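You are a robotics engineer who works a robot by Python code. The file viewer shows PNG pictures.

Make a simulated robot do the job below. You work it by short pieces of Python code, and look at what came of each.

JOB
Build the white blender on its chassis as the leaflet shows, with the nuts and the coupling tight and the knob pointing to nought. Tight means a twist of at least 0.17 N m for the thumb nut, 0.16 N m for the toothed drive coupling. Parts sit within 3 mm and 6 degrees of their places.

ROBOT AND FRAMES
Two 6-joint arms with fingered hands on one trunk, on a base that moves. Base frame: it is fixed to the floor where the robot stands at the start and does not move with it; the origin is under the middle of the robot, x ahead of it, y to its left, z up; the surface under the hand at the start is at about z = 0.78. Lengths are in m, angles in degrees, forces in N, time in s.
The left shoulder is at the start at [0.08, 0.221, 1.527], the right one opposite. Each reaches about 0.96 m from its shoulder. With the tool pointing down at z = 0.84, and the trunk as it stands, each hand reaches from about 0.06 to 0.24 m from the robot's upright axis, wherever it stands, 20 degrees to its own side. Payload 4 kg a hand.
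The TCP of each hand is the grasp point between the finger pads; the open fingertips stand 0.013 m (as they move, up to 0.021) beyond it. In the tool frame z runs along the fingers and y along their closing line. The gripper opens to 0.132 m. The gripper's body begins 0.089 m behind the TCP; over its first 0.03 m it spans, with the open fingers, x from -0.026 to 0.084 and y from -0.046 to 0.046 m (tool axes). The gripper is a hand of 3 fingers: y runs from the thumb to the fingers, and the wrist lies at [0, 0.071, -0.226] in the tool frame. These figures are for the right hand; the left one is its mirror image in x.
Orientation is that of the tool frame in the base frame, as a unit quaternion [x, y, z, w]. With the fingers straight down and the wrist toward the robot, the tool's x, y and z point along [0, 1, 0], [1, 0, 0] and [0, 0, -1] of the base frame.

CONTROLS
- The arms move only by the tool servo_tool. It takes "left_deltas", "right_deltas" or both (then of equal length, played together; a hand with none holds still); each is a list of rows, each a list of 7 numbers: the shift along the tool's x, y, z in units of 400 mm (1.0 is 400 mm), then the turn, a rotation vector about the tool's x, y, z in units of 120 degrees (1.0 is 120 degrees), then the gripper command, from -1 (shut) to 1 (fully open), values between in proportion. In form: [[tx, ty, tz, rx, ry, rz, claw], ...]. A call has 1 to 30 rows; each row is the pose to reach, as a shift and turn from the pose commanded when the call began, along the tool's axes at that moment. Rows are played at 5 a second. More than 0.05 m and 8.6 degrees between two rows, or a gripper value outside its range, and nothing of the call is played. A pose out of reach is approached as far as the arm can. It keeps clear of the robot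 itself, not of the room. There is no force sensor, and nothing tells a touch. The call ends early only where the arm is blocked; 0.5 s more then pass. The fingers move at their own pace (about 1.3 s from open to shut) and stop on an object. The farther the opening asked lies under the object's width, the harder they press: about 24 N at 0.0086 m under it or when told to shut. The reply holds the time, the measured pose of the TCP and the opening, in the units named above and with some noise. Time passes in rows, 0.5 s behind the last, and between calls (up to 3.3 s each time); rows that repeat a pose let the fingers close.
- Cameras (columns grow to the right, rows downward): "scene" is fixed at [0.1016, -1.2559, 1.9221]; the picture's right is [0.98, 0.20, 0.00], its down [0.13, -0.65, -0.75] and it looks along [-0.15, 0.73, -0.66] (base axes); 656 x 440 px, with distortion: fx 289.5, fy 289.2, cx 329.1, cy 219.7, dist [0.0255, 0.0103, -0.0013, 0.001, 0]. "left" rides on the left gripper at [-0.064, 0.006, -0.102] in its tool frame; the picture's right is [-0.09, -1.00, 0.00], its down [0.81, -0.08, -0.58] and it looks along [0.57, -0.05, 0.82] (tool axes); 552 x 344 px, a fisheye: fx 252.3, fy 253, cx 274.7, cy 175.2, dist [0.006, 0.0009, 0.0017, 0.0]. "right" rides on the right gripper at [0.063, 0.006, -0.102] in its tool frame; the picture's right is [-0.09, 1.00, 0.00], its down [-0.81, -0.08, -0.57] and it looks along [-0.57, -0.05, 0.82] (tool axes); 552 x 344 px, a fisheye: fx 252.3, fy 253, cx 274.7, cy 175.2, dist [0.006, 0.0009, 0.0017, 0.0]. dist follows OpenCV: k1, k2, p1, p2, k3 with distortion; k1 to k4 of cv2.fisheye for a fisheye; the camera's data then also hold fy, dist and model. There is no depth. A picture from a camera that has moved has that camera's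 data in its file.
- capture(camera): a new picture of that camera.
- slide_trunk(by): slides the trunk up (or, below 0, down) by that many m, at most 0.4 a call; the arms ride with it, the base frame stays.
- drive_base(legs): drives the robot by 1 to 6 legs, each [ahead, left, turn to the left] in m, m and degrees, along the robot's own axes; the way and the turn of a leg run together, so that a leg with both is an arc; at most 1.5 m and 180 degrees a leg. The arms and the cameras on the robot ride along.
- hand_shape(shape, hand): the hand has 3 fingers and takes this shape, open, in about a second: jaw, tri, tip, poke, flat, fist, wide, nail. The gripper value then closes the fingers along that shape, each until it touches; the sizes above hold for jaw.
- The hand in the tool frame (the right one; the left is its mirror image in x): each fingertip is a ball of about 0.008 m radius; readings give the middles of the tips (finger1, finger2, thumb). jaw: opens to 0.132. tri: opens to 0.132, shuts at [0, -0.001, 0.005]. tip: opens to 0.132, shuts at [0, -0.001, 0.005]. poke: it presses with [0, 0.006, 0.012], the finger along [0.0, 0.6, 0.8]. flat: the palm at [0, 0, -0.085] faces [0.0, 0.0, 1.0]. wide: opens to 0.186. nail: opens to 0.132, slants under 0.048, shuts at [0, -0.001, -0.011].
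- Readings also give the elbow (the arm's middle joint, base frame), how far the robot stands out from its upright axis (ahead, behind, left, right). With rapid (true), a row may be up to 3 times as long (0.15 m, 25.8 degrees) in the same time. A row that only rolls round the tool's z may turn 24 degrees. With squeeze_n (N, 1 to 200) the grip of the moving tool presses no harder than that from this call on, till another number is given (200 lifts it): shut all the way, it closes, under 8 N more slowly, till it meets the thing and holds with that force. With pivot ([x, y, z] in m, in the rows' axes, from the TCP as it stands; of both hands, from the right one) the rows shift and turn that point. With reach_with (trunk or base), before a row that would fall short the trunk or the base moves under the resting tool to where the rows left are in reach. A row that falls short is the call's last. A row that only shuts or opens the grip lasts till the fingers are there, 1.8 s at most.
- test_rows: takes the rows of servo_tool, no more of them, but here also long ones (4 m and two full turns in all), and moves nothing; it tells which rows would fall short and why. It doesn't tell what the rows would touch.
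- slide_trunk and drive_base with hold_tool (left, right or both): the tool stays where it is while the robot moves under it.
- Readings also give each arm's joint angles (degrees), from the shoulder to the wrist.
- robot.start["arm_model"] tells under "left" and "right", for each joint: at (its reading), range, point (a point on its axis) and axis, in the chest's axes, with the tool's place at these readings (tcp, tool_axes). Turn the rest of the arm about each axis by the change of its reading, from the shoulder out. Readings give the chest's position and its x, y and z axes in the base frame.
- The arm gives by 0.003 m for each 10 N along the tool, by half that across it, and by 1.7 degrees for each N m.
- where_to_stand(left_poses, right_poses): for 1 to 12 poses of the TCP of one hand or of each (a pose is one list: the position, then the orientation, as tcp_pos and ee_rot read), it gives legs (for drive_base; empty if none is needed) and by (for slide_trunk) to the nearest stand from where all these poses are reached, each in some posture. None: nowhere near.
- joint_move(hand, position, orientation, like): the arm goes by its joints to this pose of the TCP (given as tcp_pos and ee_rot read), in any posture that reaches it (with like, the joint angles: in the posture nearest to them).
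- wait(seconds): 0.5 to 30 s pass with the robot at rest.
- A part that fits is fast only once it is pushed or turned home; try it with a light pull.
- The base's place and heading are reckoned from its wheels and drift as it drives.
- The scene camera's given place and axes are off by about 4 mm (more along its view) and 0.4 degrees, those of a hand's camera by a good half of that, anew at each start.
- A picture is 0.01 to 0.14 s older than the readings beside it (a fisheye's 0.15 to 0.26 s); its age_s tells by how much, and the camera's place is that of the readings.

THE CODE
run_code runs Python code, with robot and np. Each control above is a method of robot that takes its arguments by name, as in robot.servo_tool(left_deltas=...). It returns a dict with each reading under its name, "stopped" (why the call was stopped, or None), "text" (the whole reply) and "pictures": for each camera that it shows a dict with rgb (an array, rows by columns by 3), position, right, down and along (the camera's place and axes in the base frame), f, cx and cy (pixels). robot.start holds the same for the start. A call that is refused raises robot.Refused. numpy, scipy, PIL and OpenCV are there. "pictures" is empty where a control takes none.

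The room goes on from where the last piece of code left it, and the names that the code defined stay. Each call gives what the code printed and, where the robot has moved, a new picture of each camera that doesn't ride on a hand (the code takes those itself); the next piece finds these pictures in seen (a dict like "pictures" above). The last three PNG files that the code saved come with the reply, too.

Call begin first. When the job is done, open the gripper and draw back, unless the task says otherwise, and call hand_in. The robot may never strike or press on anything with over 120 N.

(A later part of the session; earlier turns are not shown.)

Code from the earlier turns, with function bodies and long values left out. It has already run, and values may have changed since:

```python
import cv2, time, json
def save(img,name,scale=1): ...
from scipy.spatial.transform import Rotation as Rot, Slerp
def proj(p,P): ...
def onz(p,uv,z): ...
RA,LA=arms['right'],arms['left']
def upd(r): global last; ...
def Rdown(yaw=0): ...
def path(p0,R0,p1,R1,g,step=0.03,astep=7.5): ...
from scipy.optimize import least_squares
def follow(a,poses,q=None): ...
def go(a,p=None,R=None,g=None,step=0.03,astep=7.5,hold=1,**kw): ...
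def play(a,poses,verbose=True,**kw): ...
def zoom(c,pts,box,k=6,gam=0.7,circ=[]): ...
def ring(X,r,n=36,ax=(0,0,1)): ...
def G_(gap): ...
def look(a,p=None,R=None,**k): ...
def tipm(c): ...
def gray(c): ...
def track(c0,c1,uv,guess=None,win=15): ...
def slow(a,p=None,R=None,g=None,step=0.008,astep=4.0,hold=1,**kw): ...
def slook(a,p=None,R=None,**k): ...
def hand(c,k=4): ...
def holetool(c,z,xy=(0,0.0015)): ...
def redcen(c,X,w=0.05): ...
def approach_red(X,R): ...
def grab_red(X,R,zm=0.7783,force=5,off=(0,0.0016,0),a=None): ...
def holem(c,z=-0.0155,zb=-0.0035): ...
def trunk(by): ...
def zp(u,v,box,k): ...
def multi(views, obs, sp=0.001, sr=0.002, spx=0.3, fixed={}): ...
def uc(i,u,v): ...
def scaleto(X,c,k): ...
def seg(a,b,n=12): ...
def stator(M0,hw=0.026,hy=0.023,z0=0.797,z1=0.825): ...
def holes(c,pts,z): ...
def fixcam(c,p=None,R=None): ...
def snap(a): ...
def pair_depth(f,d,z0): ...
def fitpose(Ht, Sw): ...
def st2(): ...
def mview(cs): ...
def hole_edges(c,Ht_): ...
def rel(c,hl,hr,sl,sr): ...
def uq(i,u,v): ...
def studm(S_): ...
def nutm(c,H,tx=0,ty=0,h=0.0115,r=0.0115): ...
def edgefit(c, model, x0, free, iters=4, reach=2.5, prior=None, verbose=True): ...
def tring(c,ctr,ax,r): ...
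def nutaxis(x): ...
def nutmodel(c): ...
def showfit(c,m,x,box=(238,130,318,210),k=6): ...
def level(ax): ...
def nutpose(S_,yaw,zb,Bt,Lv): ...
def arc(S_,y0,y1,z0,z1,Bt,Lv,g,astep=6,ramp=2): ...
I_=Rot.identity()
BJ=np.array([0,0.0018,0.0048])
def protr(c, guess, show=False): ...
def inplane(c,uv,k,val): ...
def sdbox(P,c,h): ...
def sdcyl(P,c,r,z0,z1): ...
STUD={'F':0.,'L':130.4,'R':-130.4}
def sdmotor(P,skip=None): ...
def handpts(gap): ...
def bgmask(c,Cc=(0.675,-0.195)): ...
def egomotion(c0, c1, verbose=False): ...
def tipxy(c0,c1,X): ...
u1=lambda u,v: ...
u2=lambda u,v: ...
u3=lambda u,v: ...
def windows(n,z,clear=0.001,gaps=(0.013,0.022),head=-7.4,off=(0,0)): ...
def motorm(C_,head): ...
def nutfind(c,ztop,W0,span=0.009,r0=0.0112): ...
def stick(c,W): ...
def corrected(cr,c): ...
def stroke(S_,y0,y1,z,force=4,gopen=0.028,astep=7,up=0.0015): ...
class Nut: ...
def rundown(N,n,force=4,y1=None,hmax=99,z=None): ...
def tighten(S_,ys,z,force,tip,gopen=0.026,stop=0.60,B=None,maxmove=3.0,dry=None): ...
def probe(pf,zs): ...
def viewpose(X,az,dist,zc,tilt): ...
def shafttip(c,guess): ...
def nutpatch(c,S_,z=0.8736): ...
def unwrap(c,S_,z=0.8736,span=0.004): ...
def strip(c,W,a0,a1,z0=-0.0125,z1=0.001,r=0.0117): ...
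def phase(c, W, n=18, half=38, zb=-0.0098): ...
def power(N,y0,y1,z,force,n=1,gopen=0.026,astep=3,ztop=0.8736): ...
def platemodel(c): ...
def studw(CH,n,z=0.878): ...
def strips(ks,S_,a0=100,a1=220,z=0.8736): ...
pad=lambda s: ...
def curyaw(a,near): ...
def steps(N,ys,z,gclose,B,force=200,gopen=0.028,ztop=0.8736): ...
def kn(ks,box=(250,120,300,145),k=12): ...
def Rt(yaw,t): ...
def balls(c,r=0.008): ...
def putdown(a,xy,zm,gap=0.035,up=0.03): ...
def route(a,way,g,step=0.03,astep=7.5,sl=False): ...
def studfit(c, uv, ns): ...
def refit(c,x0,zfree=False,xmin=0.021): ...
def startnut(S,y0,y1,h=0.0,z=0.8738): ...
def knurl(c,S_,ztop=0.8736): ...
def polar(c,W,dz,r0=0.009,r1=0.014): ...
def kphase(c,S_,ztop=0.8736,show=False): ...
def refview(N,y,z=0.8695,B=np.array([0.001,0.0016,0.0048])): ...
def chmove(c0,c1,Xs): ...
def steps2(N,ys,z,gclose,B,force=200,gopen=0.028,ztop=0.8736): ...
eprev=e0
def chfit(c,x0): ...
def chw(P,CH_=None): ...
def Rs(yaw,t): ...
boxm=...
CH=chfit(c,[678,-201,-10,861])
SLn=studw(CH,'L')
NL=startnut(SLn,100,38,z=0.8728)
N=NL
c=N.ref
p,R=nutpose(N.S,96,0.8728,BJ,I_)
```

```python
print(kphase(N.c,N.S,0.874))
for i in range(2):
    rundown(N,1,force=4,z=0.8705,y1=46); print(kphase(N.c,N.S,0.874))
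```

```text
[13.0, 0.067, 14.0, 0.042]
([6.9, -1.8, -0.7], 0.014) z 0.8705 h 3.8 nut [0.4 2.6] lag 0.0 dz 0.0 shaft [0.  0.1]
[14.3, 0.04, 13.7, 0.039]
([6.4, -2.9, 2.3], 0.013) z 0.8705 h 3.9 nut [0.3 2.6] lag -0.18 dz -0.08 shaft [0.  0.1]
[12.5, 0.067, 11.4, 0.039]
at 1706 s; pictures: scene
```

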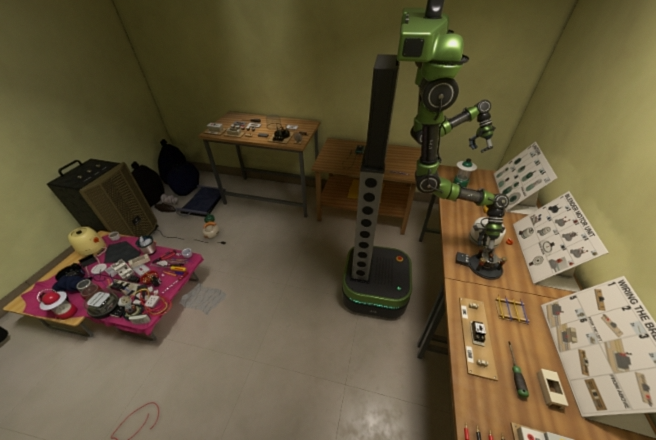

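```python
slow(RA,RA.p+[0,0,0.03],step=0.008); go(RA,RA.p+[0,0,0.05]); go(RA,[0.72,-0.24,1.0],Rdown(100))
trunk(-0.04)
r=robot.hand_shape(shape='jaw',hand='left'); upd(r); LA.g=1.0
gl=G_(0.004)
play(LA,[(LA.p,LA.R,gl)]*7); print(LA.tips)
for yaw,t in ((110,35),(110,30),(105,30),(110,25),(115,35),(100,30)):
    RS=Rs(yaw,t); Pf=chw([-0.122,0.029+0.008,0.80])-RS.apply([0,-0.011,0.004])+[0.007,0,0]
    way=[([0.60,0.22,0.98],Rs(105,0)),([0.56,0.03,0.92],Rs(100,20)),(Pf+[-0.005,0.035,0.05],RS),(Pf+[0,0.012,0],RS),(Pf-[0,0.008,0],RS)]
    ps=route(LA,way,gl); print(yaw,t,Pf,follow(LA,ps),'cam end',Pf+RS.apply([-0.084,0.02,-0.10]))
```

```text
right t=1707.6 pos=[ 0.6564 -0.1608  0.9057] err(mm)=[ 7.2 -3.1  0.4] roterr=[ 0.  -0.2  0.1] gap=0.0298 q=[-4.5, 0.0, 0.0, 84.4, -40.2, -84.7, -87.2]
right t=1708.6 pos=[ 0.6549 -0.1595  0.9544] err(mm)=[ 5.7 -1.8 -0.9] roterr=[ 0.  -0.2  0.1] gap=0.0298 q=[-4.7, -1.0, 0.0, 93.9, -40.0, -91.2, -92.5]
right t=1710.2 pos=[ 0.7264 -0.2416  1.0008] err(mm)=[ 6.4 -1.6  0.8] roterr=[-0.1  0.1  0.2] gap=0.0298 q=[6.8, 9.3, 0.0, 89.4, -38.2, -86.1, -108.4]
right t=1711.4 pos=[ 0.726  -0.2423  0.9617] err(mm)=[ 6.  -2.3  1.7] roterr=[-0.2  0.1  0.2] gap=0.0298 q=[6.8, 9.3, 0.0, 89.3, -38.3, -86.0, -108.3]
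left t=1711.4 pos=[0.6566 0.4242 1.0424] err(mm)=[-3.4  4.2  2.4] roterr=[ 0.2 -0.2  0.2] gap=0.0353 q=[24.7, 1.0, 0.0, 113.1, 38.7, -98.8, 116.7]
[0.1943, 0.0985, 1.5379] [-0.79, 0.05]
left t=1718.2 pos=[0.6569 0.4242 1.042 ] err(mm)=[-3.1  4.2  2. ] roterr=[ 0.3 -0.   0.2] gap=0.0054 q=[24.6, 1.0, 0.0, 113.0, 38.7, -98.8, 116.7]
[[-0.0124  0.0095  0.005 ]
 [ 0.0125  0.0098  0.0051]
 [ 0.0006 -0.011   0.0037]]
110 35 [ 0.5675 -0.1334  0.797 ] ('ok', np.float64(17.3), array([-51.,  13.,  39., 138., -29.,  33.])) cam end [ 0.6213 -0.0354  0.8674]
110 30 [ 0.5675 -0.1332  0.798 ] ('ok', np.float64(17.3), array([-51.,  12.,  44., 125., -22.,  47.])) cam end [ 0.6234 -0.0412  0.8746]
105 30 [ 0.5684 -0.1329  0.798 ] ('ok', np.float64(17.3), array([-49.,  14.,  42., 115., -27.,  53.])) cam end [ 0.6321 -0.0462  0.8746]
110 25 [ 0.5674 -0.1331  0.799 ] ('ok', np.float64(17.3), array([-52.,  12.,  47., 105., -17.,  67.])) cam end [ 0.6257 -0.0476  0.8812]
115 35 [ 0.5666 -0.1338  0.797 ] ('ok', np.float64(12.5), array([-53.,  12.,  41., 152., -25.,  23.])) cam end [ 0.6116 -0.0315  0.8674]
100 30 [ 0.5694 -0.1327  0.798 ] ('ok', np.float64(17.3), array([-47.,  16.,  39., 109., -33.,  55.])) cam end [ 0.6404 -0.0518  0.8746]
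at 1718 s; pictures: scene
```

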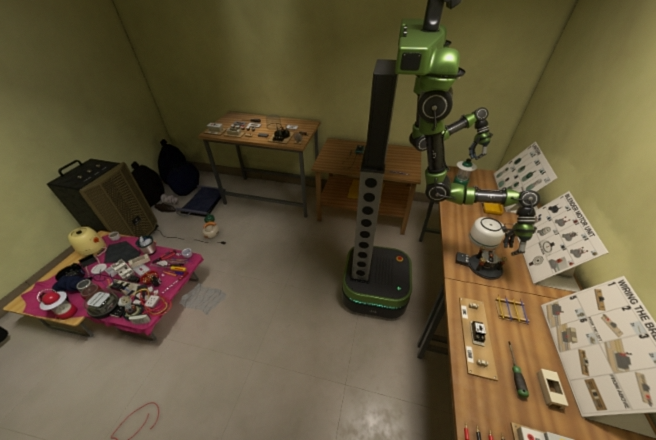

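```python
RS=Rs(114,35); TH=np.array([0,-0.011,0.004]); Pf=chw([-0.122,0.029+0.008,0.80])-RS.apply(TH)+[0.008,-0.003,0]
way=[([0.60,0.22,0.98],Rs(105,0)),([0.56,0.03,0.93],Rs(100,20)),(Pf+[-0.005,0.035,0.06],RS)]
ps=route(LA,way,gl); play(LA,ps+[ps[-1]]*2)
cl=slook(LA,Pf+[0,0.012,0.003],step=0.008)
c=look(RA,[0.66,-0.19,0.97],Rdown(100))
def toolm(a,c_off=(0,0,0)):
    return [(ring(a.mp+a.mR.apply(t)+c_off,0.008,12),(255,0,255)) for t in a.tips]
save(zoom(c,boxm(),(0,0,552,344),2),'a.png'); save(zoom(cl,[],(0,0,552,344),2),'b.png')
```

```text
left t=1723.5 pos=[ 0.5624 -0.0985  0.8581] err(mm)=[-0.4  3.2  1.1] roterr=[0.1 0.1 0.3] gap=0.0054 q=[-49.5, -2.5, 0.0, 71.4, 108.6, -16.8, 66.2]
left t=1726.0 pos=[ 0.5658 -0.12    0.8007] err(mm)=[-2.   4.7  0.7] roterr=[0.1 0.1 0.2] gap=0.0054 q=[-51.2, 7.5, 0.0, 47.8, 142.3, -23.8, 31.3]
right t=1728.1 pos=[ 0.6665 -0.192   0.9689] err(mm)=[ 6.5 -2.  -1.1] roterr=[-0.1  0.1  0.2] gap=0.0298 q=[0.1, 0.0, 0.0, 101.8, -39.5, -92.6, -105.2]
at 1728 s; pictures: scene, a.png, b.png
```

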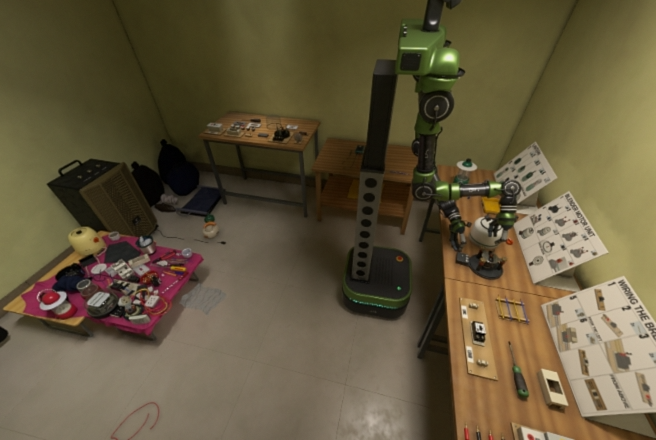

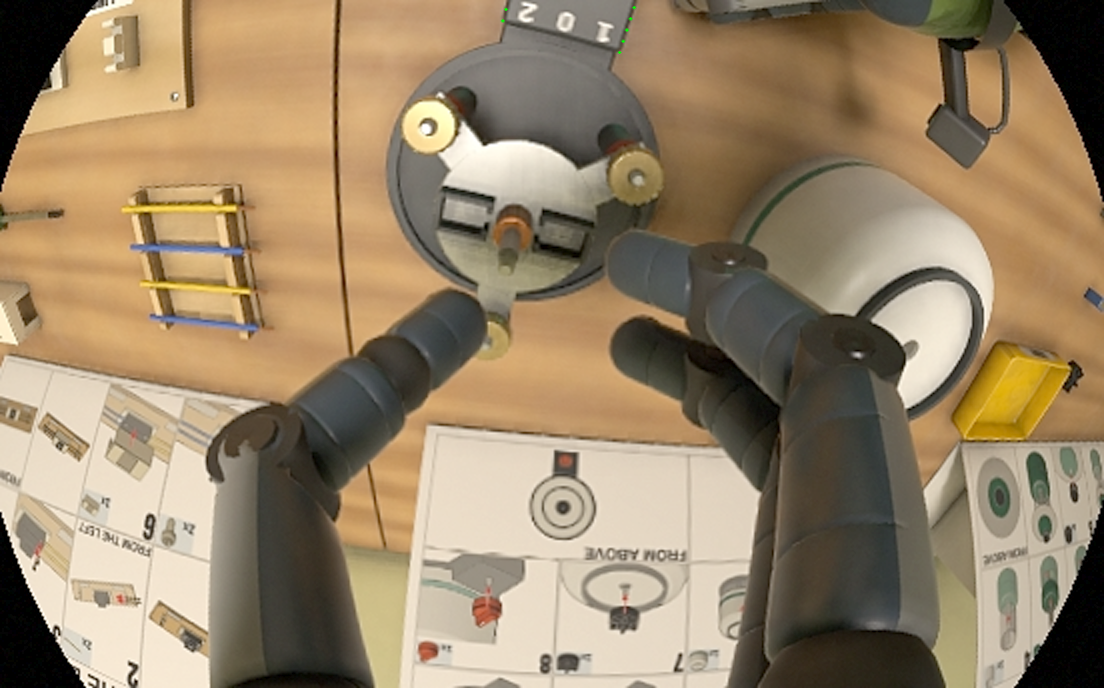

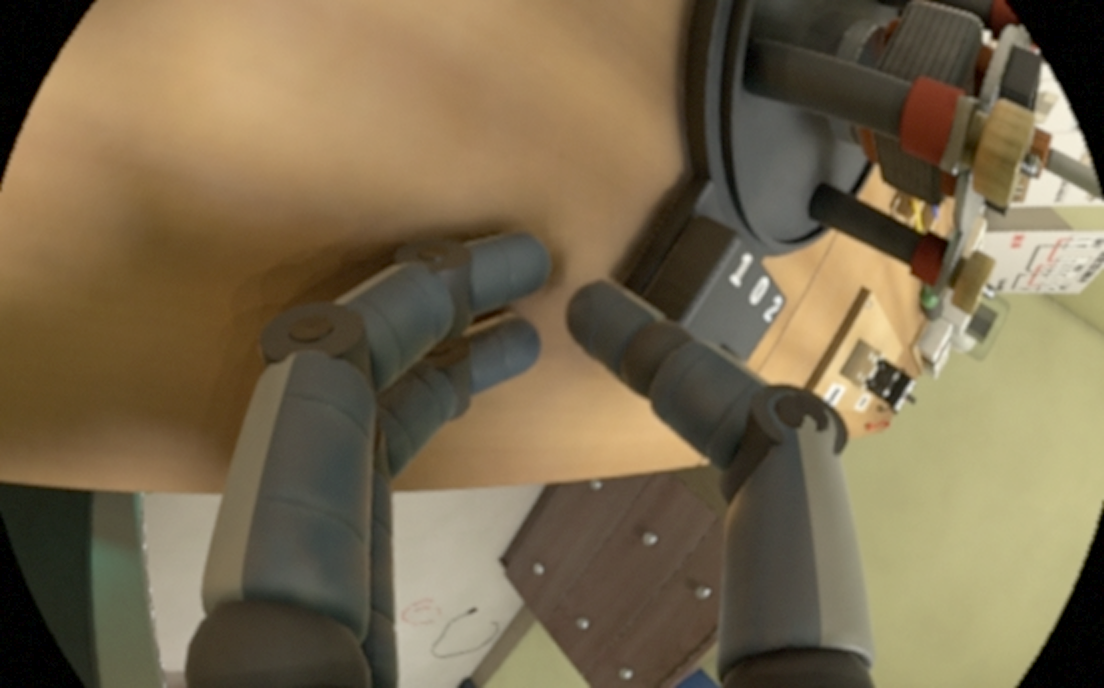

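```python
c0=snap(RA); dg=[(524/2,13/2+2),(566/2,22/2),(605/2,33/2)]
nrm=Rot.from_euler('z',CH[2],degrees=True).apply([0,1,0])
slow(LA,LA.p-0.006*nrm+[0,0,0.001],step=0.003,hold=2)
for i in range(10):
    slow(LA,LA.p-0.002*nrm,step=0.002,hold=3,verbose=False); c=snap(RA); d=track(c0,c,dg[1:],win=13)-np.array(dg[1:]); print(i,LA.p,np.round(d,2).tolist())
    if np.abs(d[:,0]).mean()>0.4: break
cl=snap(LA); save(zoom(cl,[],(180,60,460,260),4),'b.png')
```

```text
left t=1729.5 pos=[ 0.5653 -0.1265  0.801 ] err(mm)=[-1.3  4.1  0. ] roterr=[0.1 0.1 0.2] gap=0.0054 q=[-52.0, 8.2, 0.0, 47.0, 144.1, -23.4, 29.9]
0 [ 0.5662 -0.1326  0.801 ] [[-1.19, 0.4], [-1.16, 0.28]]
at 1731 s; pictures: scene, b.png
```

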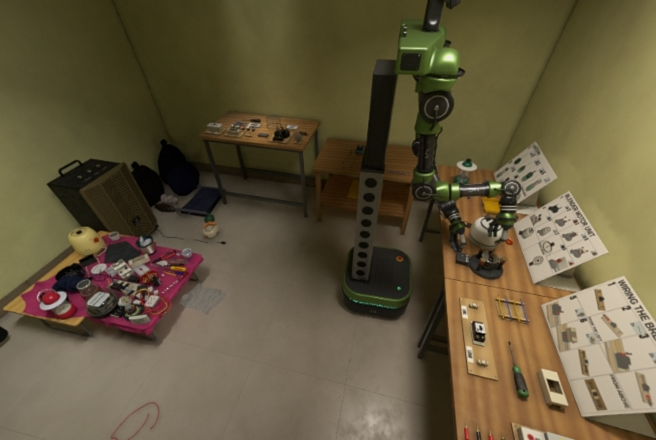

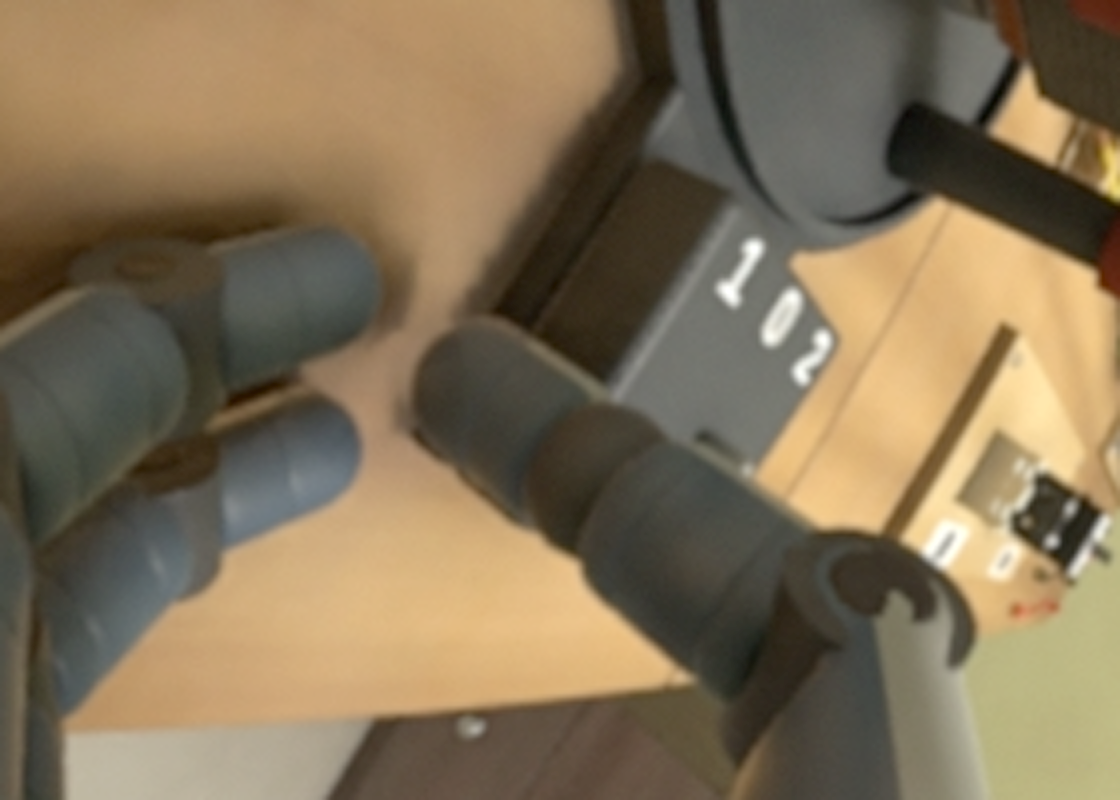

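```python
bgp=[(165/2,97/2),(180/2,210/2),(437/2,435/2),(565/2,460/2),(240/2,320/2)]
def rel(c): 
    b=track(c0,c,bgp,win=15)-np.array(bgp); d=track(c0,c,dg[1:],win=13)-np.array(dg[1:]); return np.round(b.mean(0),2),np.round(d.mean(0),2)
print(rel(c))
for i in range(8):
    b,d=rel(c)
    if abs(d[0]-b[0])>0.5: break
    slow(LA,LA.p-0.002*nrm,step=0.002,hold=3,verbose=False); c=snap(RA); print(i,LA.p,rel(c))
cl=snap(LA); save(zoom(cl,[],(180,60,460,260),4),'b.png')
```

```text
(array([-0.69,  0.15]), array([-1.18,  0.34]))
0 [ 0.5658 -0.1345  0.801 ] (array([-0.7 ,  0.14]), array([-1.15,  0.34]))
1 [ 0.5655 -0.1365  0.801 ] (array([-0.74,  0.19]), array([-1.18,  0.4 ]))
2 [ 0.5651 -0.1385  0.801 ] (array([-0.65,  0.12]), array([-1.18,  0.33]))
at 1735 s; pictures: scene, b.png
```

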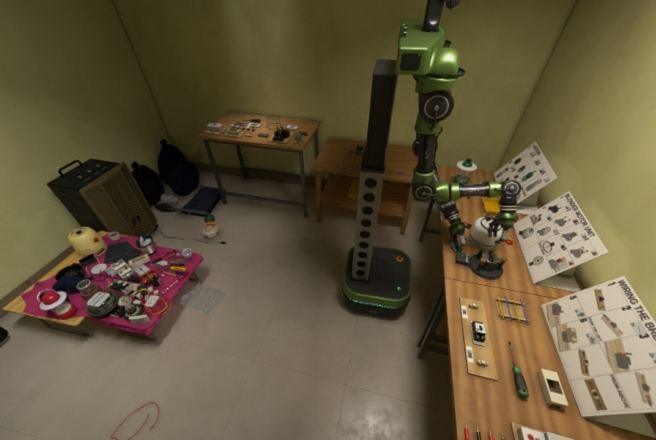

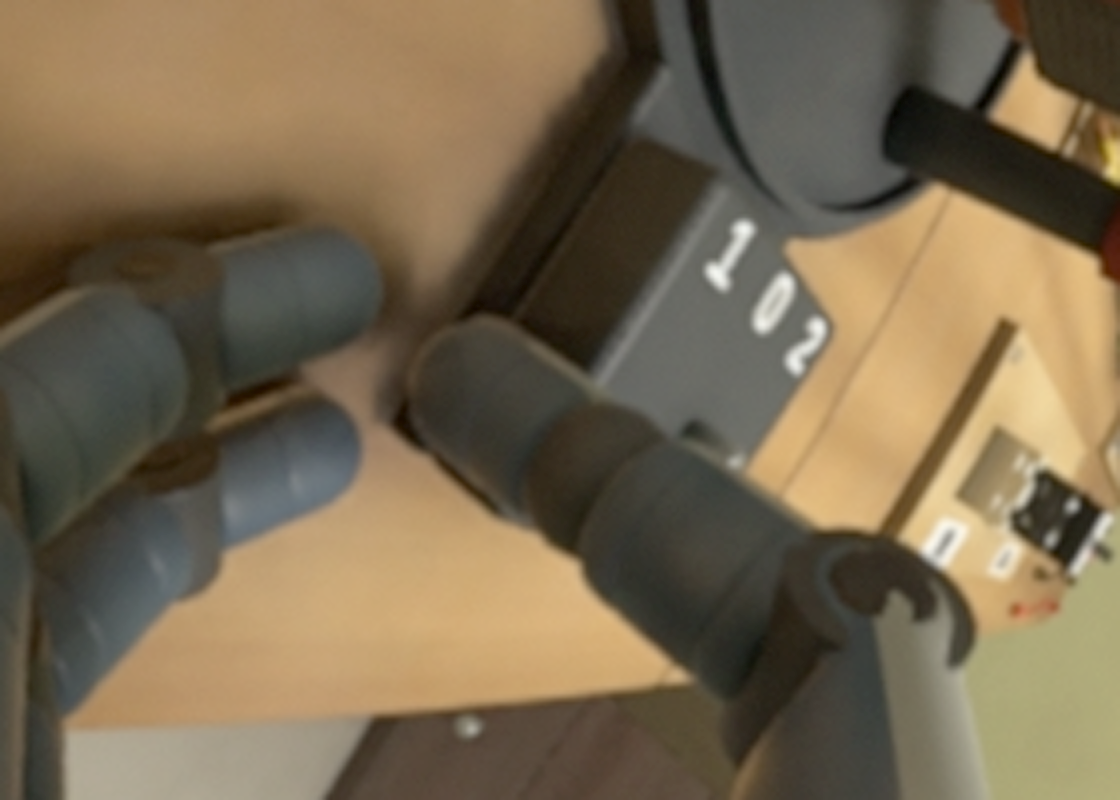

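```python
c0=snap(RA)
for i in range(8):
    slow(LA,LA.p-0.002*nrm,step=0.002,hold=3,verbose=False); c=snap(RA); b,d=rel(c); print(i,LA.p,b,d)
    if abs(d[0]-b[0])>0.6: break
cl=snap(LA); print(LA.tips); save(zoom(cl,[],(180,60,460,260),4),'b.png')
```

```text
0 [ 0.5647 -0.1404  0.801 ] [ 0.03 -0.06] [-0.13 -0.07]
1 [ 0.5643 -0.1424  0.801 ] [-0.25 -0.07] [-0.59 -0.13]
2 [ 0.5639 -0.1444  0.801 ] [-0.05 -0.12] [-3.51 -1.16]
[[-0.0124  0.0095  0.005 ]
 [ 0.0125  0.0098  0.0051]
 [-0.0001 -0.0113  0.0044]]
at 1739 s; pictures: scene, b.png
```

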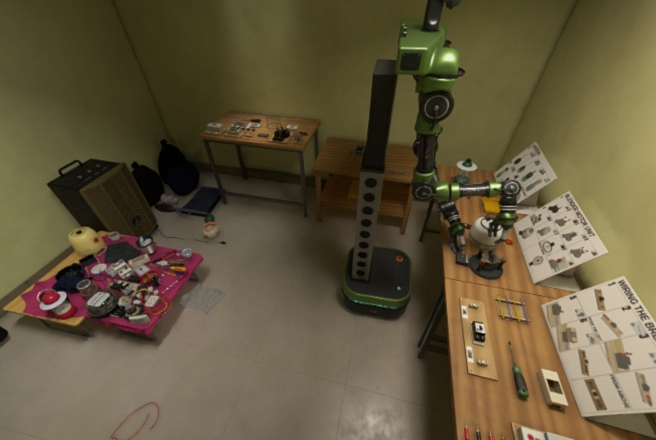

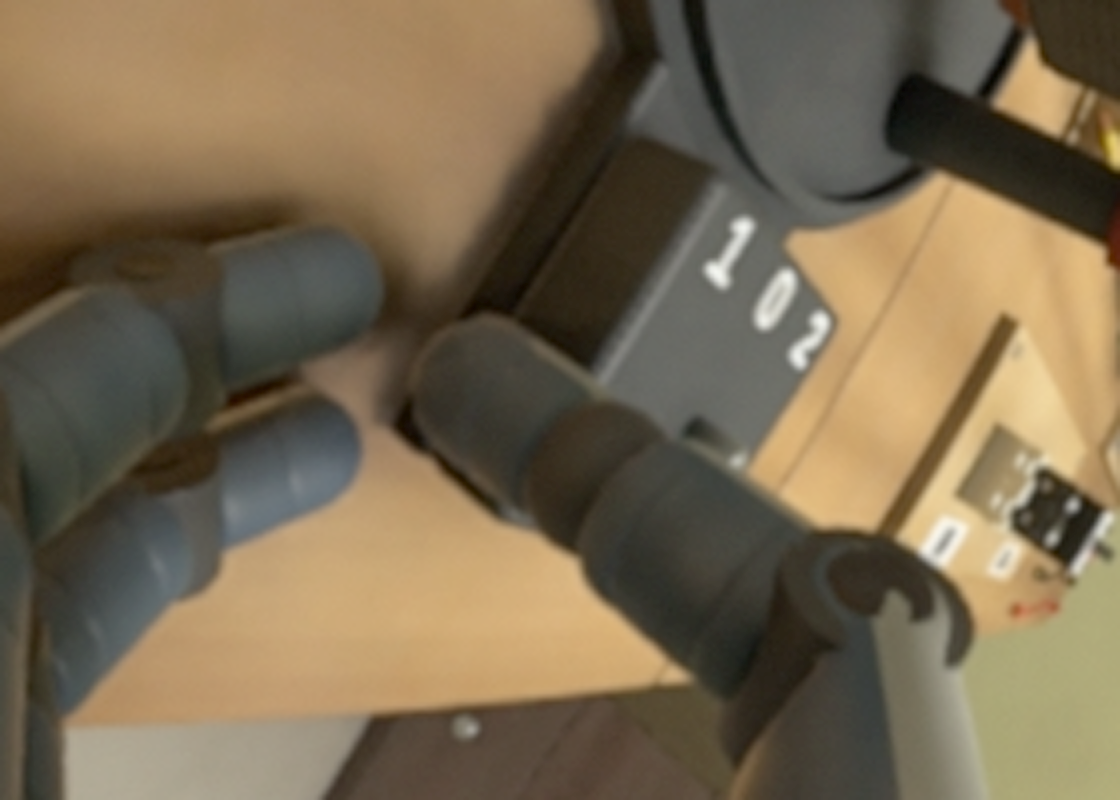

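```python
N=NL; N.S=N.S+[-0.0002,-0.001,0]
p,R=nutpose(N.S,72,0.93,BJ,I_); ok=go(RA,p,R,g=G_(0.028),hold=2)
for zz in (0.89,0.875):
    p,R=nutpose(N.S,72,zz,BJ,I_); ok=ok and slow(RA,p,R,step=0.006,hold=3); c=snap(RA)
    W,x,s=nutfind(c,0.874,N.S,span=0.005); print(np.round(x,2),s,W); N.S=np.r_[W[:2],0.878]
e0=refview(N,72); print(kphase(e0,N.S,0.874)); cl=snap(LA)
save(zoom(e0,[],(0,0,552,344),2),'a.png'); save(zoom(cl,[],(420,20,552,160),7),'b.png')
```

```text
right t=1740.3 pos=[ 0.6534 -0.1586  0.9342] err(mm)=[ 5.3 -0.4 -0.6] roterr=[-0.4 -0.2  0.2] gap=0.0298 q=[-4.2, 3.2, 0.0, 92.4, -39.2, -108.3, -76.1]
right t=1742.8 pos=[ 0.6541 -0.1604  0.8938] err(mm)=[ 6.  -2.2 -1. ] roterr=[-0.3 -0.2  0.2] gap=0.0298 q=[-4.2, 3.6, 0.0, 85.1, -37.9, -102.9, -71.8]
[-0.27 -0.16 20.8  10.97] 0.39322328567504883 [ 0.6483 -0.1584  0.874 ]
right t=1744.5 pos=[ 0.653  -0.1626  0.8798] err(mm)=[ 5.3 -2.5  0. ] roterr=[-0.3 -0.2  0.2] gap=0.0298 q=[-3.8, 3.9, 0.0, 82.3, -37.7, -100.7, -70.4]
[ 0.06  2.04  5.8  11.  ] 1.0666977167129517 [ 0.6483 -0.1582  0.874 ]
right t=1746.2 pos=[ 0.6543 -0.1623  0.8751] err(mm)=[ 5.6 -2.3  0.8] roterr=[-0.3 -0.2  0.2] gap=0.0298 q=[-3.8, 4.1, 0.0, 81.1, -37.6, -100.0, -69.9]
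[13.8, 0.052, 5.3, 0.014]
at 1746 s; pictures: scene, a.png, b.png
```

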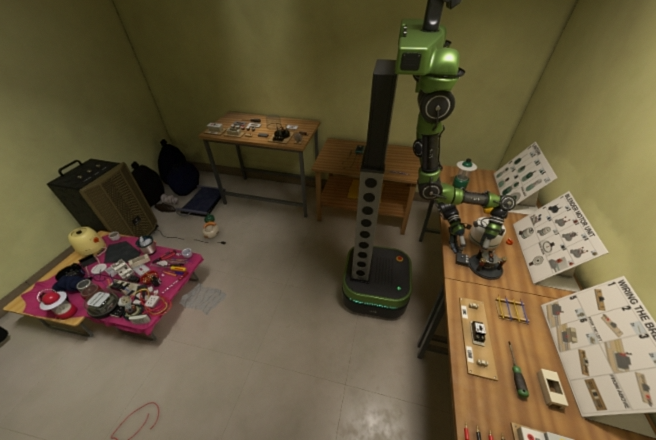

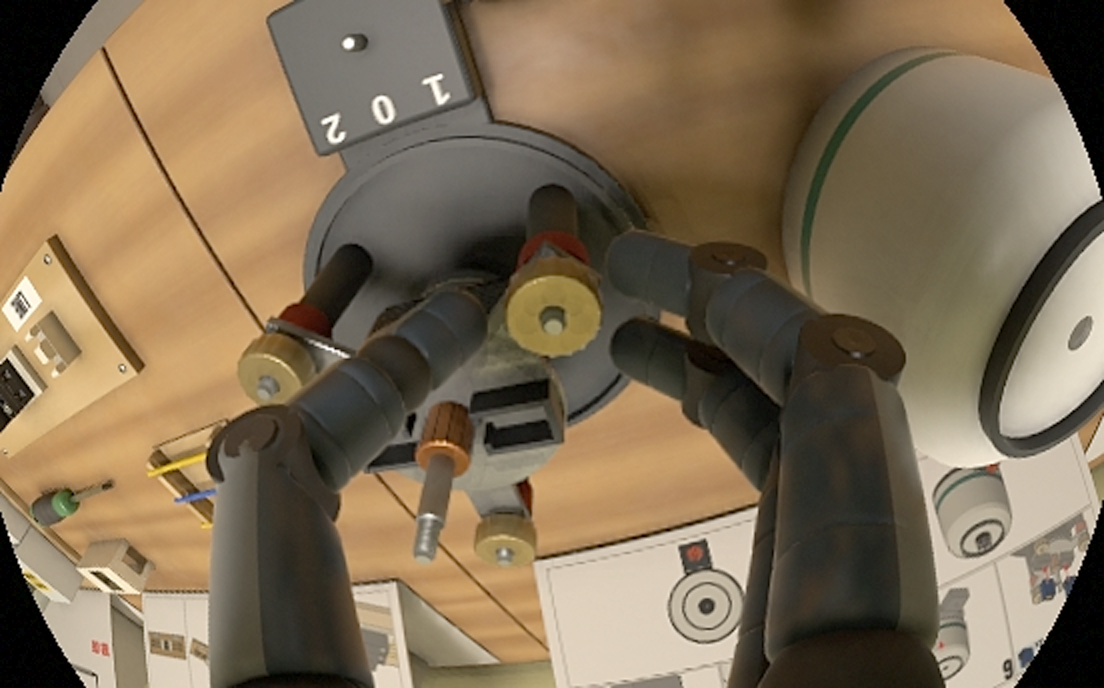

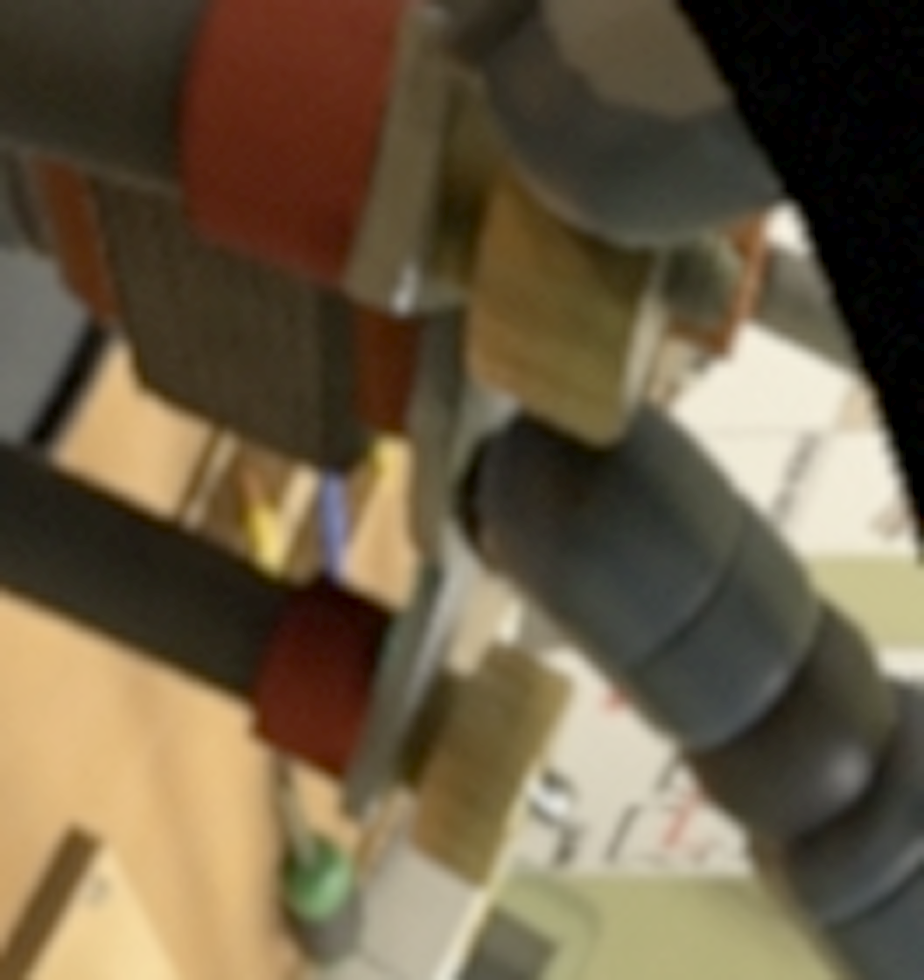

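```python
for n in 'LRF':
    for z in (0.8665,0.865,0.8635): print(n,z,windows(n,z,clear=-0.0005,head=-9.5,gaps=(0.014,0.028)))
Xs=[chw([-0.091,0.019,0.8125]),chw([-0.091,-0.019,0.8125]),np.r_[N.S[:2],0.878]]
a,pics,d=steps2(N,[70,62,54],0.8650,0.009,np.array([0.002,0.0012,0.0048]),ztop=0.874)
print([np.round(k['tips'][:,1:]*1e3,1).tolist() for k in pics])
e1=refview(N,72); print('phase',kphase(d,N.S,0.874),kphase(e1,N.S,0.874),'chassis',chmove(e0,e1,Xs))
save(np.hstack([zoom(k,[],(215,95,345,225),3) for k in [a,pics[0],pics[-1],d]]),'a.png')
```

```text
L 0.8665 [[-190, -150], [32, 74]]
L 0.865 [[-182, -164], [46, 64]]
L 0.8635 [[-176, -170], [52, 56]]
R 0.8665 [[-190, -190], [-94, -52], [130, 168]]
R 0.865 [[-84, -66], [144, 162]]
R 0.8635 [[-76, -72], [150, 156]]
F 0.8665 [[-98, -56], [36, 78]]
F 0.865 [[-84, -66], [46, 64]]
F 0.8635 [[-80, -74], [54, 60]]
nut in tool [2.1 1.2] tips [[18.8, 5.5], [4.7, 3.3], [-8.6, 1.6]] spring [ 0.42  0.16  2.28  0.07 -0.01  0.43]
[[[15.3, 4.0], [4.0, 0.1], [-11.2, 2.3]], [[18.8, 5.5], [4.7, 3.3], [-8.6, 1.6]]]
right t=1756.8 pos=[ 0.6533 -0.1614  0.8735] err(mm)=[ 4.  -1.9 -0.8] roterr=[-0.3 -0.3 -0.3] gap=0.0279 q=[-4.0, 4.2, 0.0, 81.0, -37.5, -100.0, -69.2]
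phase [16.7, 0.089, 9.0, 0.032] [0.3, 0.044, 15.9, 0.02] chassis ([-0.9, 3.0], 4.0)
at 1757 s; pictures: scene, a.png
```

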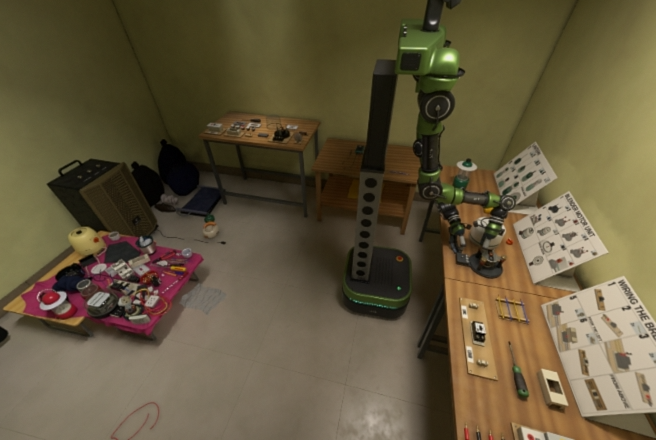

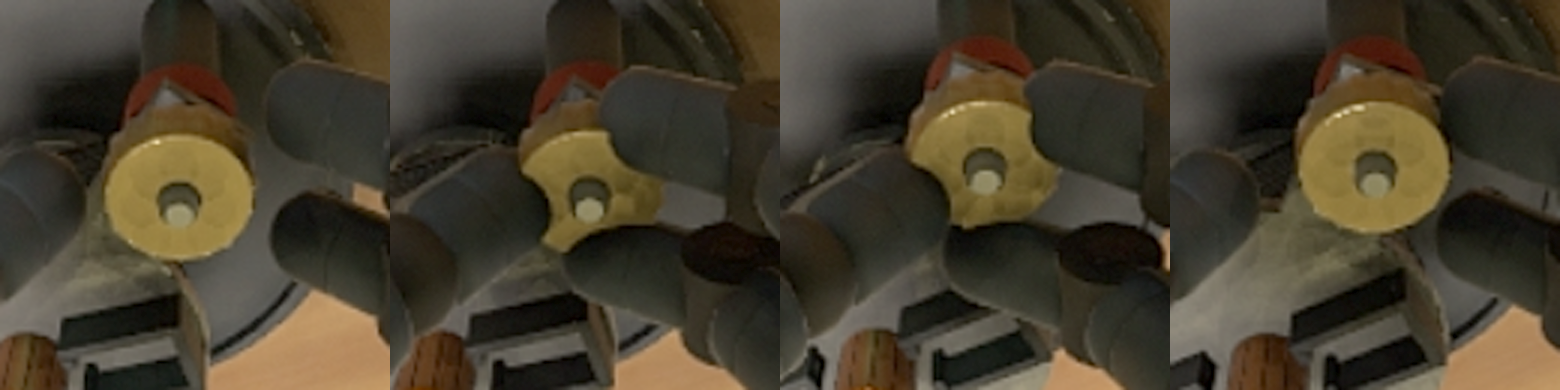

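```python
def chtrack(c0,c1,C0):
    # rigid motion of the chassis between two pictures, from features on it (the hand's own error goes into the shift)
    F=np.array([[-0.091,0.019,0.8125],[-0.091,0,0.8125],[-0.091,-0.019,0.8125],[-0.115,0,0.821],[0,0,0.909],[0,0,0.897]]+[[0.055*np.cos(np.radians(s)),0.055*np.sin(np.radians(s)),0.877] for s in STUD.values()])
    X=chw(F,C0); uv0=proj(c0,X); m=np.zeros((344,552),np.uint8)
    cv2.fillPoly(m,[np.array([(100,344),(100,205),(210,142),(245,150),(245,175),(205,215),(178,250),(200,344)]),np.array([(300,112),(390,118),(460,165),(480,344),(360,344),(380,240),(303,185)])],1)
    ok=[(10<u<542 and 10<v<334 and not m[int(v),int(u)]) for u,v in uv0]; X=X[ok]; uv0=uv0[ok]
    g0=gray(c0);g1=gray(c1); p0=uv0.astype(np.float32).reshape(-1,1,2)
    o,st,er=cv2.calcOpticalFlowPyrLK(g0,g1,p0,proj(c1,X).astype(np.float32).reshape(-1,1,2),winSize=(17,17),maxLevel=2,flags=cv2.OPTFLOW_USE_INITIAL_FLOW); uv1=o[:,0]
    ctr=np.array([C0[0]/1e3,C0[1]/1e3,0])
    f=lambda x:(proj(c1,Rot.from_euler('z',x[2],degrees=True).apply(X-ctr)+ctr+np.r_[x[0],x[1],x[3]]/1e3)-uv1)
    s=least_squares(lambda x:np.r_[f(x).ravel(),x[3]*0.2],np.zeros(4),loss='cauchy',f_scale=0.4)
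    C1=np.array(C0,float); C1[:3]+=s.x[:3]
    return C1,np.round(s.x,1),np.round(np.linalg.norm(f(s.x),axis=1),1)
C0=np.array([675.5,-206.2,-9.7,861]); 
print(studw(C0,'L'))
C1,mv,rs=chtrack(e0,e1,C0); print(C1,mv,rs)
F=np.array([[-0.091,0.019,0.8125],[-0.091,0,0.8125],[-0.091,-0.019,0.8125],[-0.115,0,0.821],[0,0,0.909],[0,0,0.897]]+[[0.055*np.cos(np.radians(s)),0.055*np.sin(np.radians(s)),0.877] for s in STUD.values()])
save(np.hstack([zoom(e0,[(chw(F,C0),(255,0,0))],(100,0,330,300),3),zoom(e1,[(chw(F,C1),(255,0,0))],(100,0,330,300),3)]),'a.png')
```

```text
[ 0.6474 -0.1589  0.878 ]
[ 676.5709 -198.4391   -5.4153  861.    ] [1.1 7.8 4.3 0.4] [0.  0.1 0.1 0.  8.9 0.4 0.6 0.4]
at 1757 s; pictures: a.png
```

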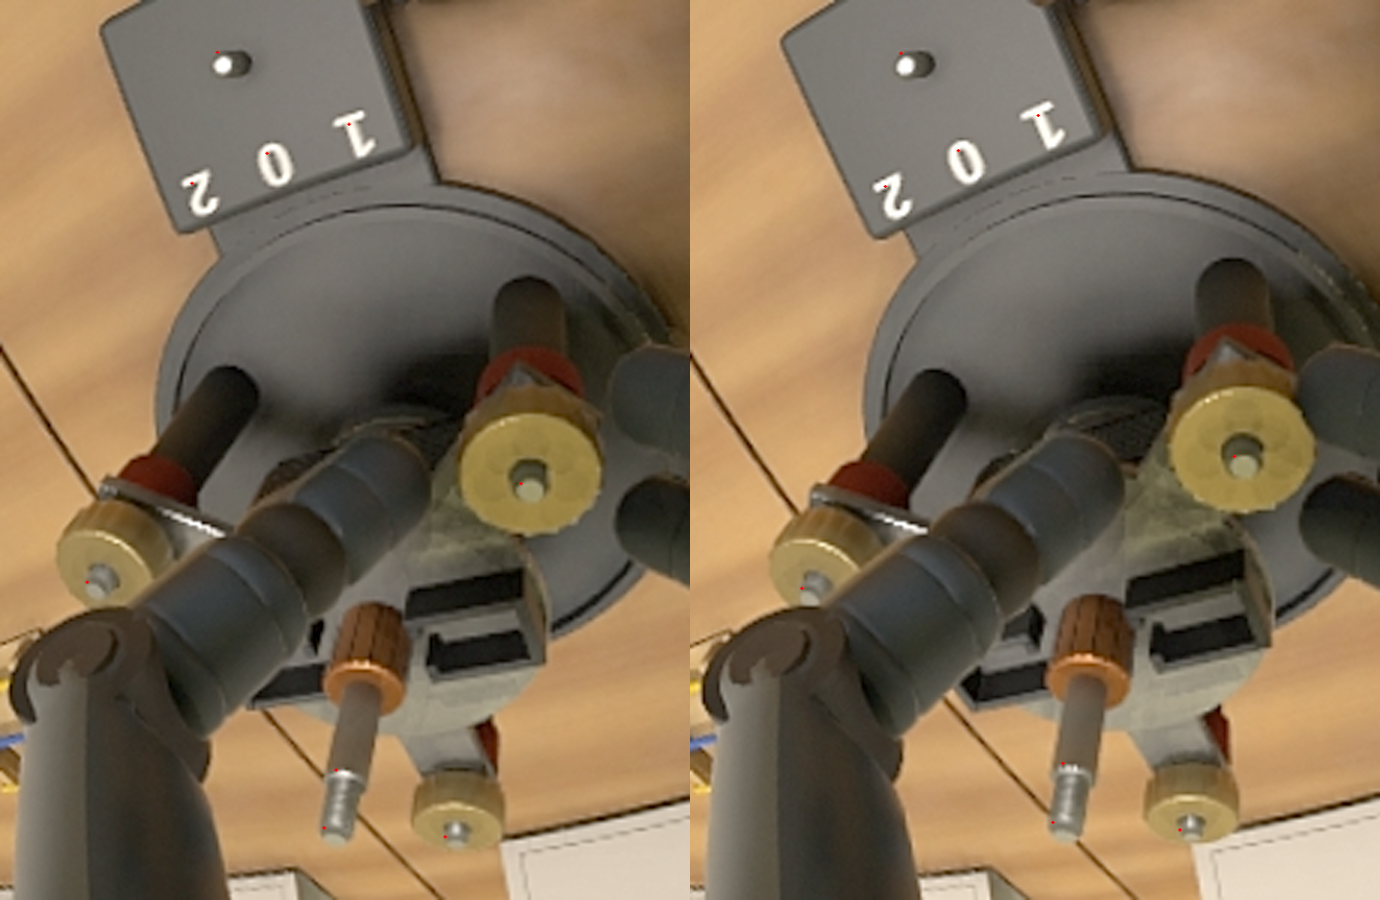

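```python
def firm(N,y0,y1,z,gclose=0.009,off=0.0012,ztop=0.874,n=3,pic=True):
    B=np.array([off,0.0014,0.0048])
    y=curyaw(RA,y0)
    if abs(y-y0)>3: play(RA,arc(N.S,y,y0,0.8705,0.8705,BJ,I_,G_(0.028),astep=5),verbose=False)
    for k in range(3):
        c=snap(RA); W,x,s=nutfind(c,ztop,N.S,span=0.007)
        if k and abs(x[0]-off*1e3)<0.6 and abs(x[1]-1.4)<0.8: break
        N.S=np.r_[W[:2],0.878]; p,R=nutpose(N.S,y0,z if k else max(z,0.868),B,I_); slow(RA,p,R,g=G_(0.028),step=0.003,hold=3,verbose=False)
    a=snap(RA); t0=np.round(nutfind(a,ztop,N.S,span=0.004)[1][:2],1)
    g=G_(gclose); ps=[(RA.p,RA.R,g)]+[(*nutpose(N.S,y0+(y1-y0)*(k+1)/n,z,B,I_),g) for k in range(n)]
    play(RA,ps,squeeze_n=200,verbose=False); b=snap(RA); tips=np.round(RA.tips[:,1:]*1e3,1).tolist()
    play(RA,[(RA.p,RA.R,G_(0.028))]*4,verbose=False); d=snap(RA)
    print('nut in tool',t0,'tips',tips,'spring',egomotion(d,b)[0])
    W,x,s=nutfind(d,ztop,N.S,span=0.008); N.S=np.r_[W[:2],0.878]
    slow(RA,nutpose(N.S,y1,0.8705,BJ,I_)[0],step=0.003,hold=0,verbose=False)
    return a,b,d
def gauge(N,y,ztop=0.874):
    global Cc_,eprev
    W,x,s=nutfind(snap(RA),ztop,N.S,span=0.008); N.S=np.r_[W[:2],0.878]
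    e=refview(N,y)
    if eprev is not None: Cc_,mv,rs=chtrack(eprev,e,Cc_)
    else: mv=rs=None
    eprev=e; ph=kphase(e,N.S,ztop); print('phase',ph,'rel',round((ph[0]-Cc_[2])%20,1),round((ph[2]-Cc_[2])%20,1),'chassis',np.round(Cc_[:3],1),mv,rs)
    return e
print('start rel',(13.8+9.7)%20)
Cc_=C1.copy(); eprev=e1; gauge(N,72)
a,b,d=firm(N,72,54,0.8655); gauge(N,72)
save(np.hstack([zoom(k,[],(215,95,345,225),3) for k in [a,b,d,eprev]]),'a.png')
```

```text
start rel 3.5
right t=1758.5 pos=[ 0.6529 -0.1572  0.8738] err(mm)=[ 5.9 -2.8 -0.5] roterr=[-0.3 -0.3 -0.3] gap=0.028 q=[-4.7, 3.9, 0.0, 81.4, -37.4, -100.5, -68.6]
phase [18.2, 0.05, 16.9, 0.061] rel 3.6 2.3 chassis [ 676.5 -198.    -5.4] [-0.   0.5  0.  -0.1] [0.  0.  0.1 0.  5.  0.2 0.1 0.2]
nut in tool [1.5 1.2] tips [[12.2, 3.3], [5.8, 1.9], [-10.8, 1.0]] spring [-1.08 -1.57  0.28 -0.13  0.02  0.16]
right t=1767.3 pos=[ 0.6532 -0.152   0.8747] err(mm)=[ 6.1 -1.5  0.4] roterr=[ 0.1 -0.1  0.1] gap=0.0268 q=[-5.0, 4.1, 0.0, 81.3, -37.0, -100.8, -68.7]
phase [8.0, 0.082, 3.7, 0.036] rel 11.6 7.3 chassis [ 677.3 -194.4   -3.6] [ 0.7  3.5  1.7 -0.4] [0.1 0.1 0.2 0.1 0.1 0.1 0.4 0.9]
at 1767 s; pictures: scene, a.png
```

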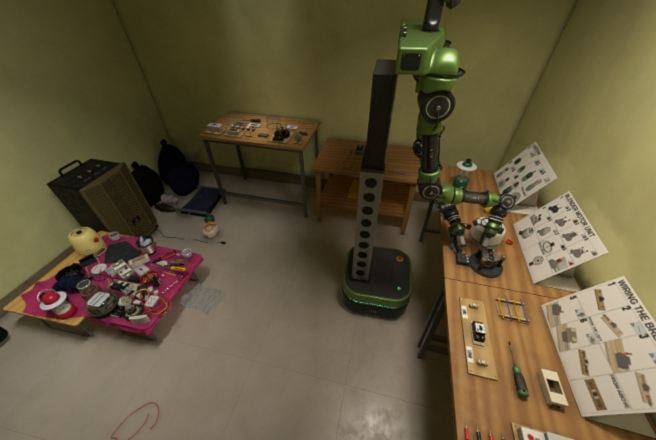

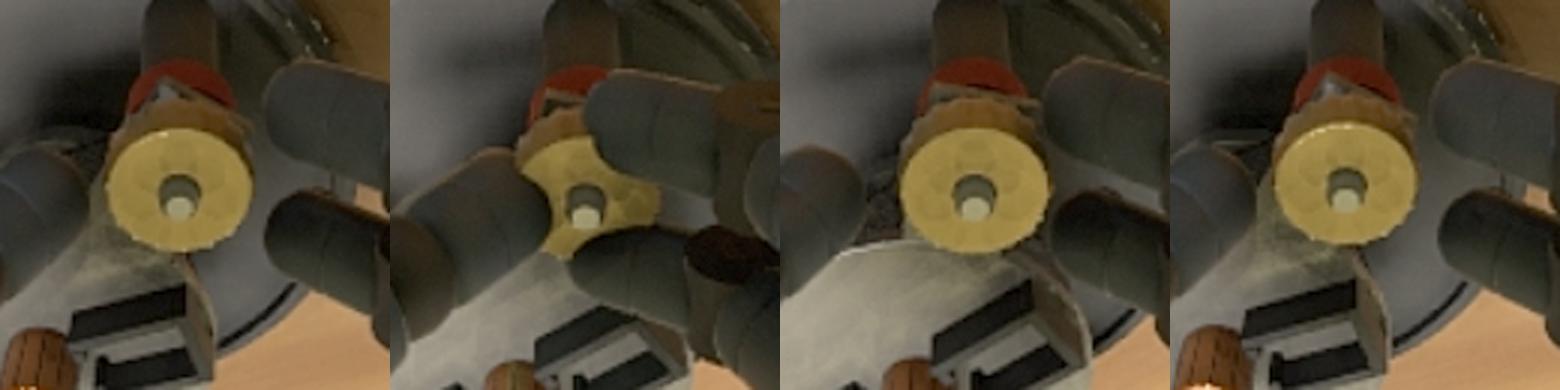

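```python
def firm(N,y0,y1,z,gclose=0.009,off=(0.0012,0.003),ztop=0.874,n=3):
    B=np.array([off[0],off[1],0.0048])
    y=curyaw(RA,y0)
    if abs(y-y0)>3: play(RA,arc(N.S,y,y0,0.8705,0.8705,BJ,I_,G_(0.028),astep=5),verbose=False)
    for k in range(4):
        c=snap(RA); W,x,s=nutfind(c,ztop,N.S,span=0.007)
        if k>1 and abs(x[0]-off[0]*1e3)<0.6 and abs(x[1]-off[1]*1e3)<0.8: break
        N.S=N.S+(1.0 if k<2 else 0.6)*np.r_[(W-N.S)[:2],0]; p,R=nutpose(N.S,y0,z if k else max(z,0.868),B,I_); slow(RA,p,R,g=G_(0.028),step=0.003,hold=3,verbose=False)
    a=snap(RA); t0=np.round(nutfind(a,ztop,N.S,span=0.004)[1][:2],1)
    g=G_(gclose); ps=[(RA.p,RA.R,g)]+[(*nutpose(N.S,y0+(y1-y0)*(k+1)/n,z,B,I_),g) for k in range(n)]
    play(RA,ps,squeeze_n=200,verbose=False); b=snap(RA); tips=np.round(RA.tips[:,1:]*1e3,1).tolist()
    play(RA,[(RA.p,RA.R,G_(0.028))]*4,verbose=False); d=snap(RA)
    print('nut in tool',t0,'tips',tips,'spring',egomotion(d,b)[0])
    W,x,s=nutfind(d,ztop,N.S,span=0.008); N.S=np.r_[W[:2],0.878]
    slow(RA,nutpose(N.S,y1,0.8705,BJ,I_)[0],step=0.003,hold=2,verbose=False)
    return a,b,d
for rep in range(2):
    a,b,d=firm(N,73,54,0.8655); gauge(N,72)
save(np.hstack([zoom(k,[],(215,95,345,225),3) for k in [a,b,d,eprev]]),'a.png')
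```

```text
nut in tool [1.  2.8] tips [[14.1, 5.5], [13.6, 4.1], [-14.9, 2.5]] spring [-0.93  0.47 -0.59 -0.03 -0.    0.28]
right t=1778.8 pos=[ 0.651  -0.1539  0.8745] err(mm)=[ 4.5 -2.9  0.2] roterr=[-0.3  0.1  0.1] gap=0.0281 q=[-5.0, 4.1, 0.0, 81.1, -37.3, -100.9, -68.7]
phase [7.7, 0.092, 0.4, 0.019] rel 11.6 4.3 chassis [ 677.9 -193.8   -3.9] [ 0.7  0.7 -0.2  0.1] [0.1 0.2 0.3 0.1 0.3 0.1 0.4 0.4]
nut in tool [0.7 2.6] tips [[14.3, 5.1], [15.5, 4.8], [-14.3, 3.2]] spring [-1.29  0.75 -0.43  0.04  0.08  0.24]
right t=1788.9 pos=[ 0.6533 -0.1538  0.8741] err(mm)=[ 5.9 -2.  -0.2] roterr=[-0.  -0.2  0.1] gap=0.0292 q=[-4.9, 4.0, 0.0, 81.2, -37.1, -100.5, -68.8]
phase [8.4, 0.08, 0.2, 0.043] rel 12.1 3.9 chassis [ 677.7 -194.2   -3.7] [-0.3 -0.4  0.2  0.6] [0.  0.1 0.3 0.1 0.3 0.2 0.4 0.6]
at 1789 s; pictures: scene, a.png
```

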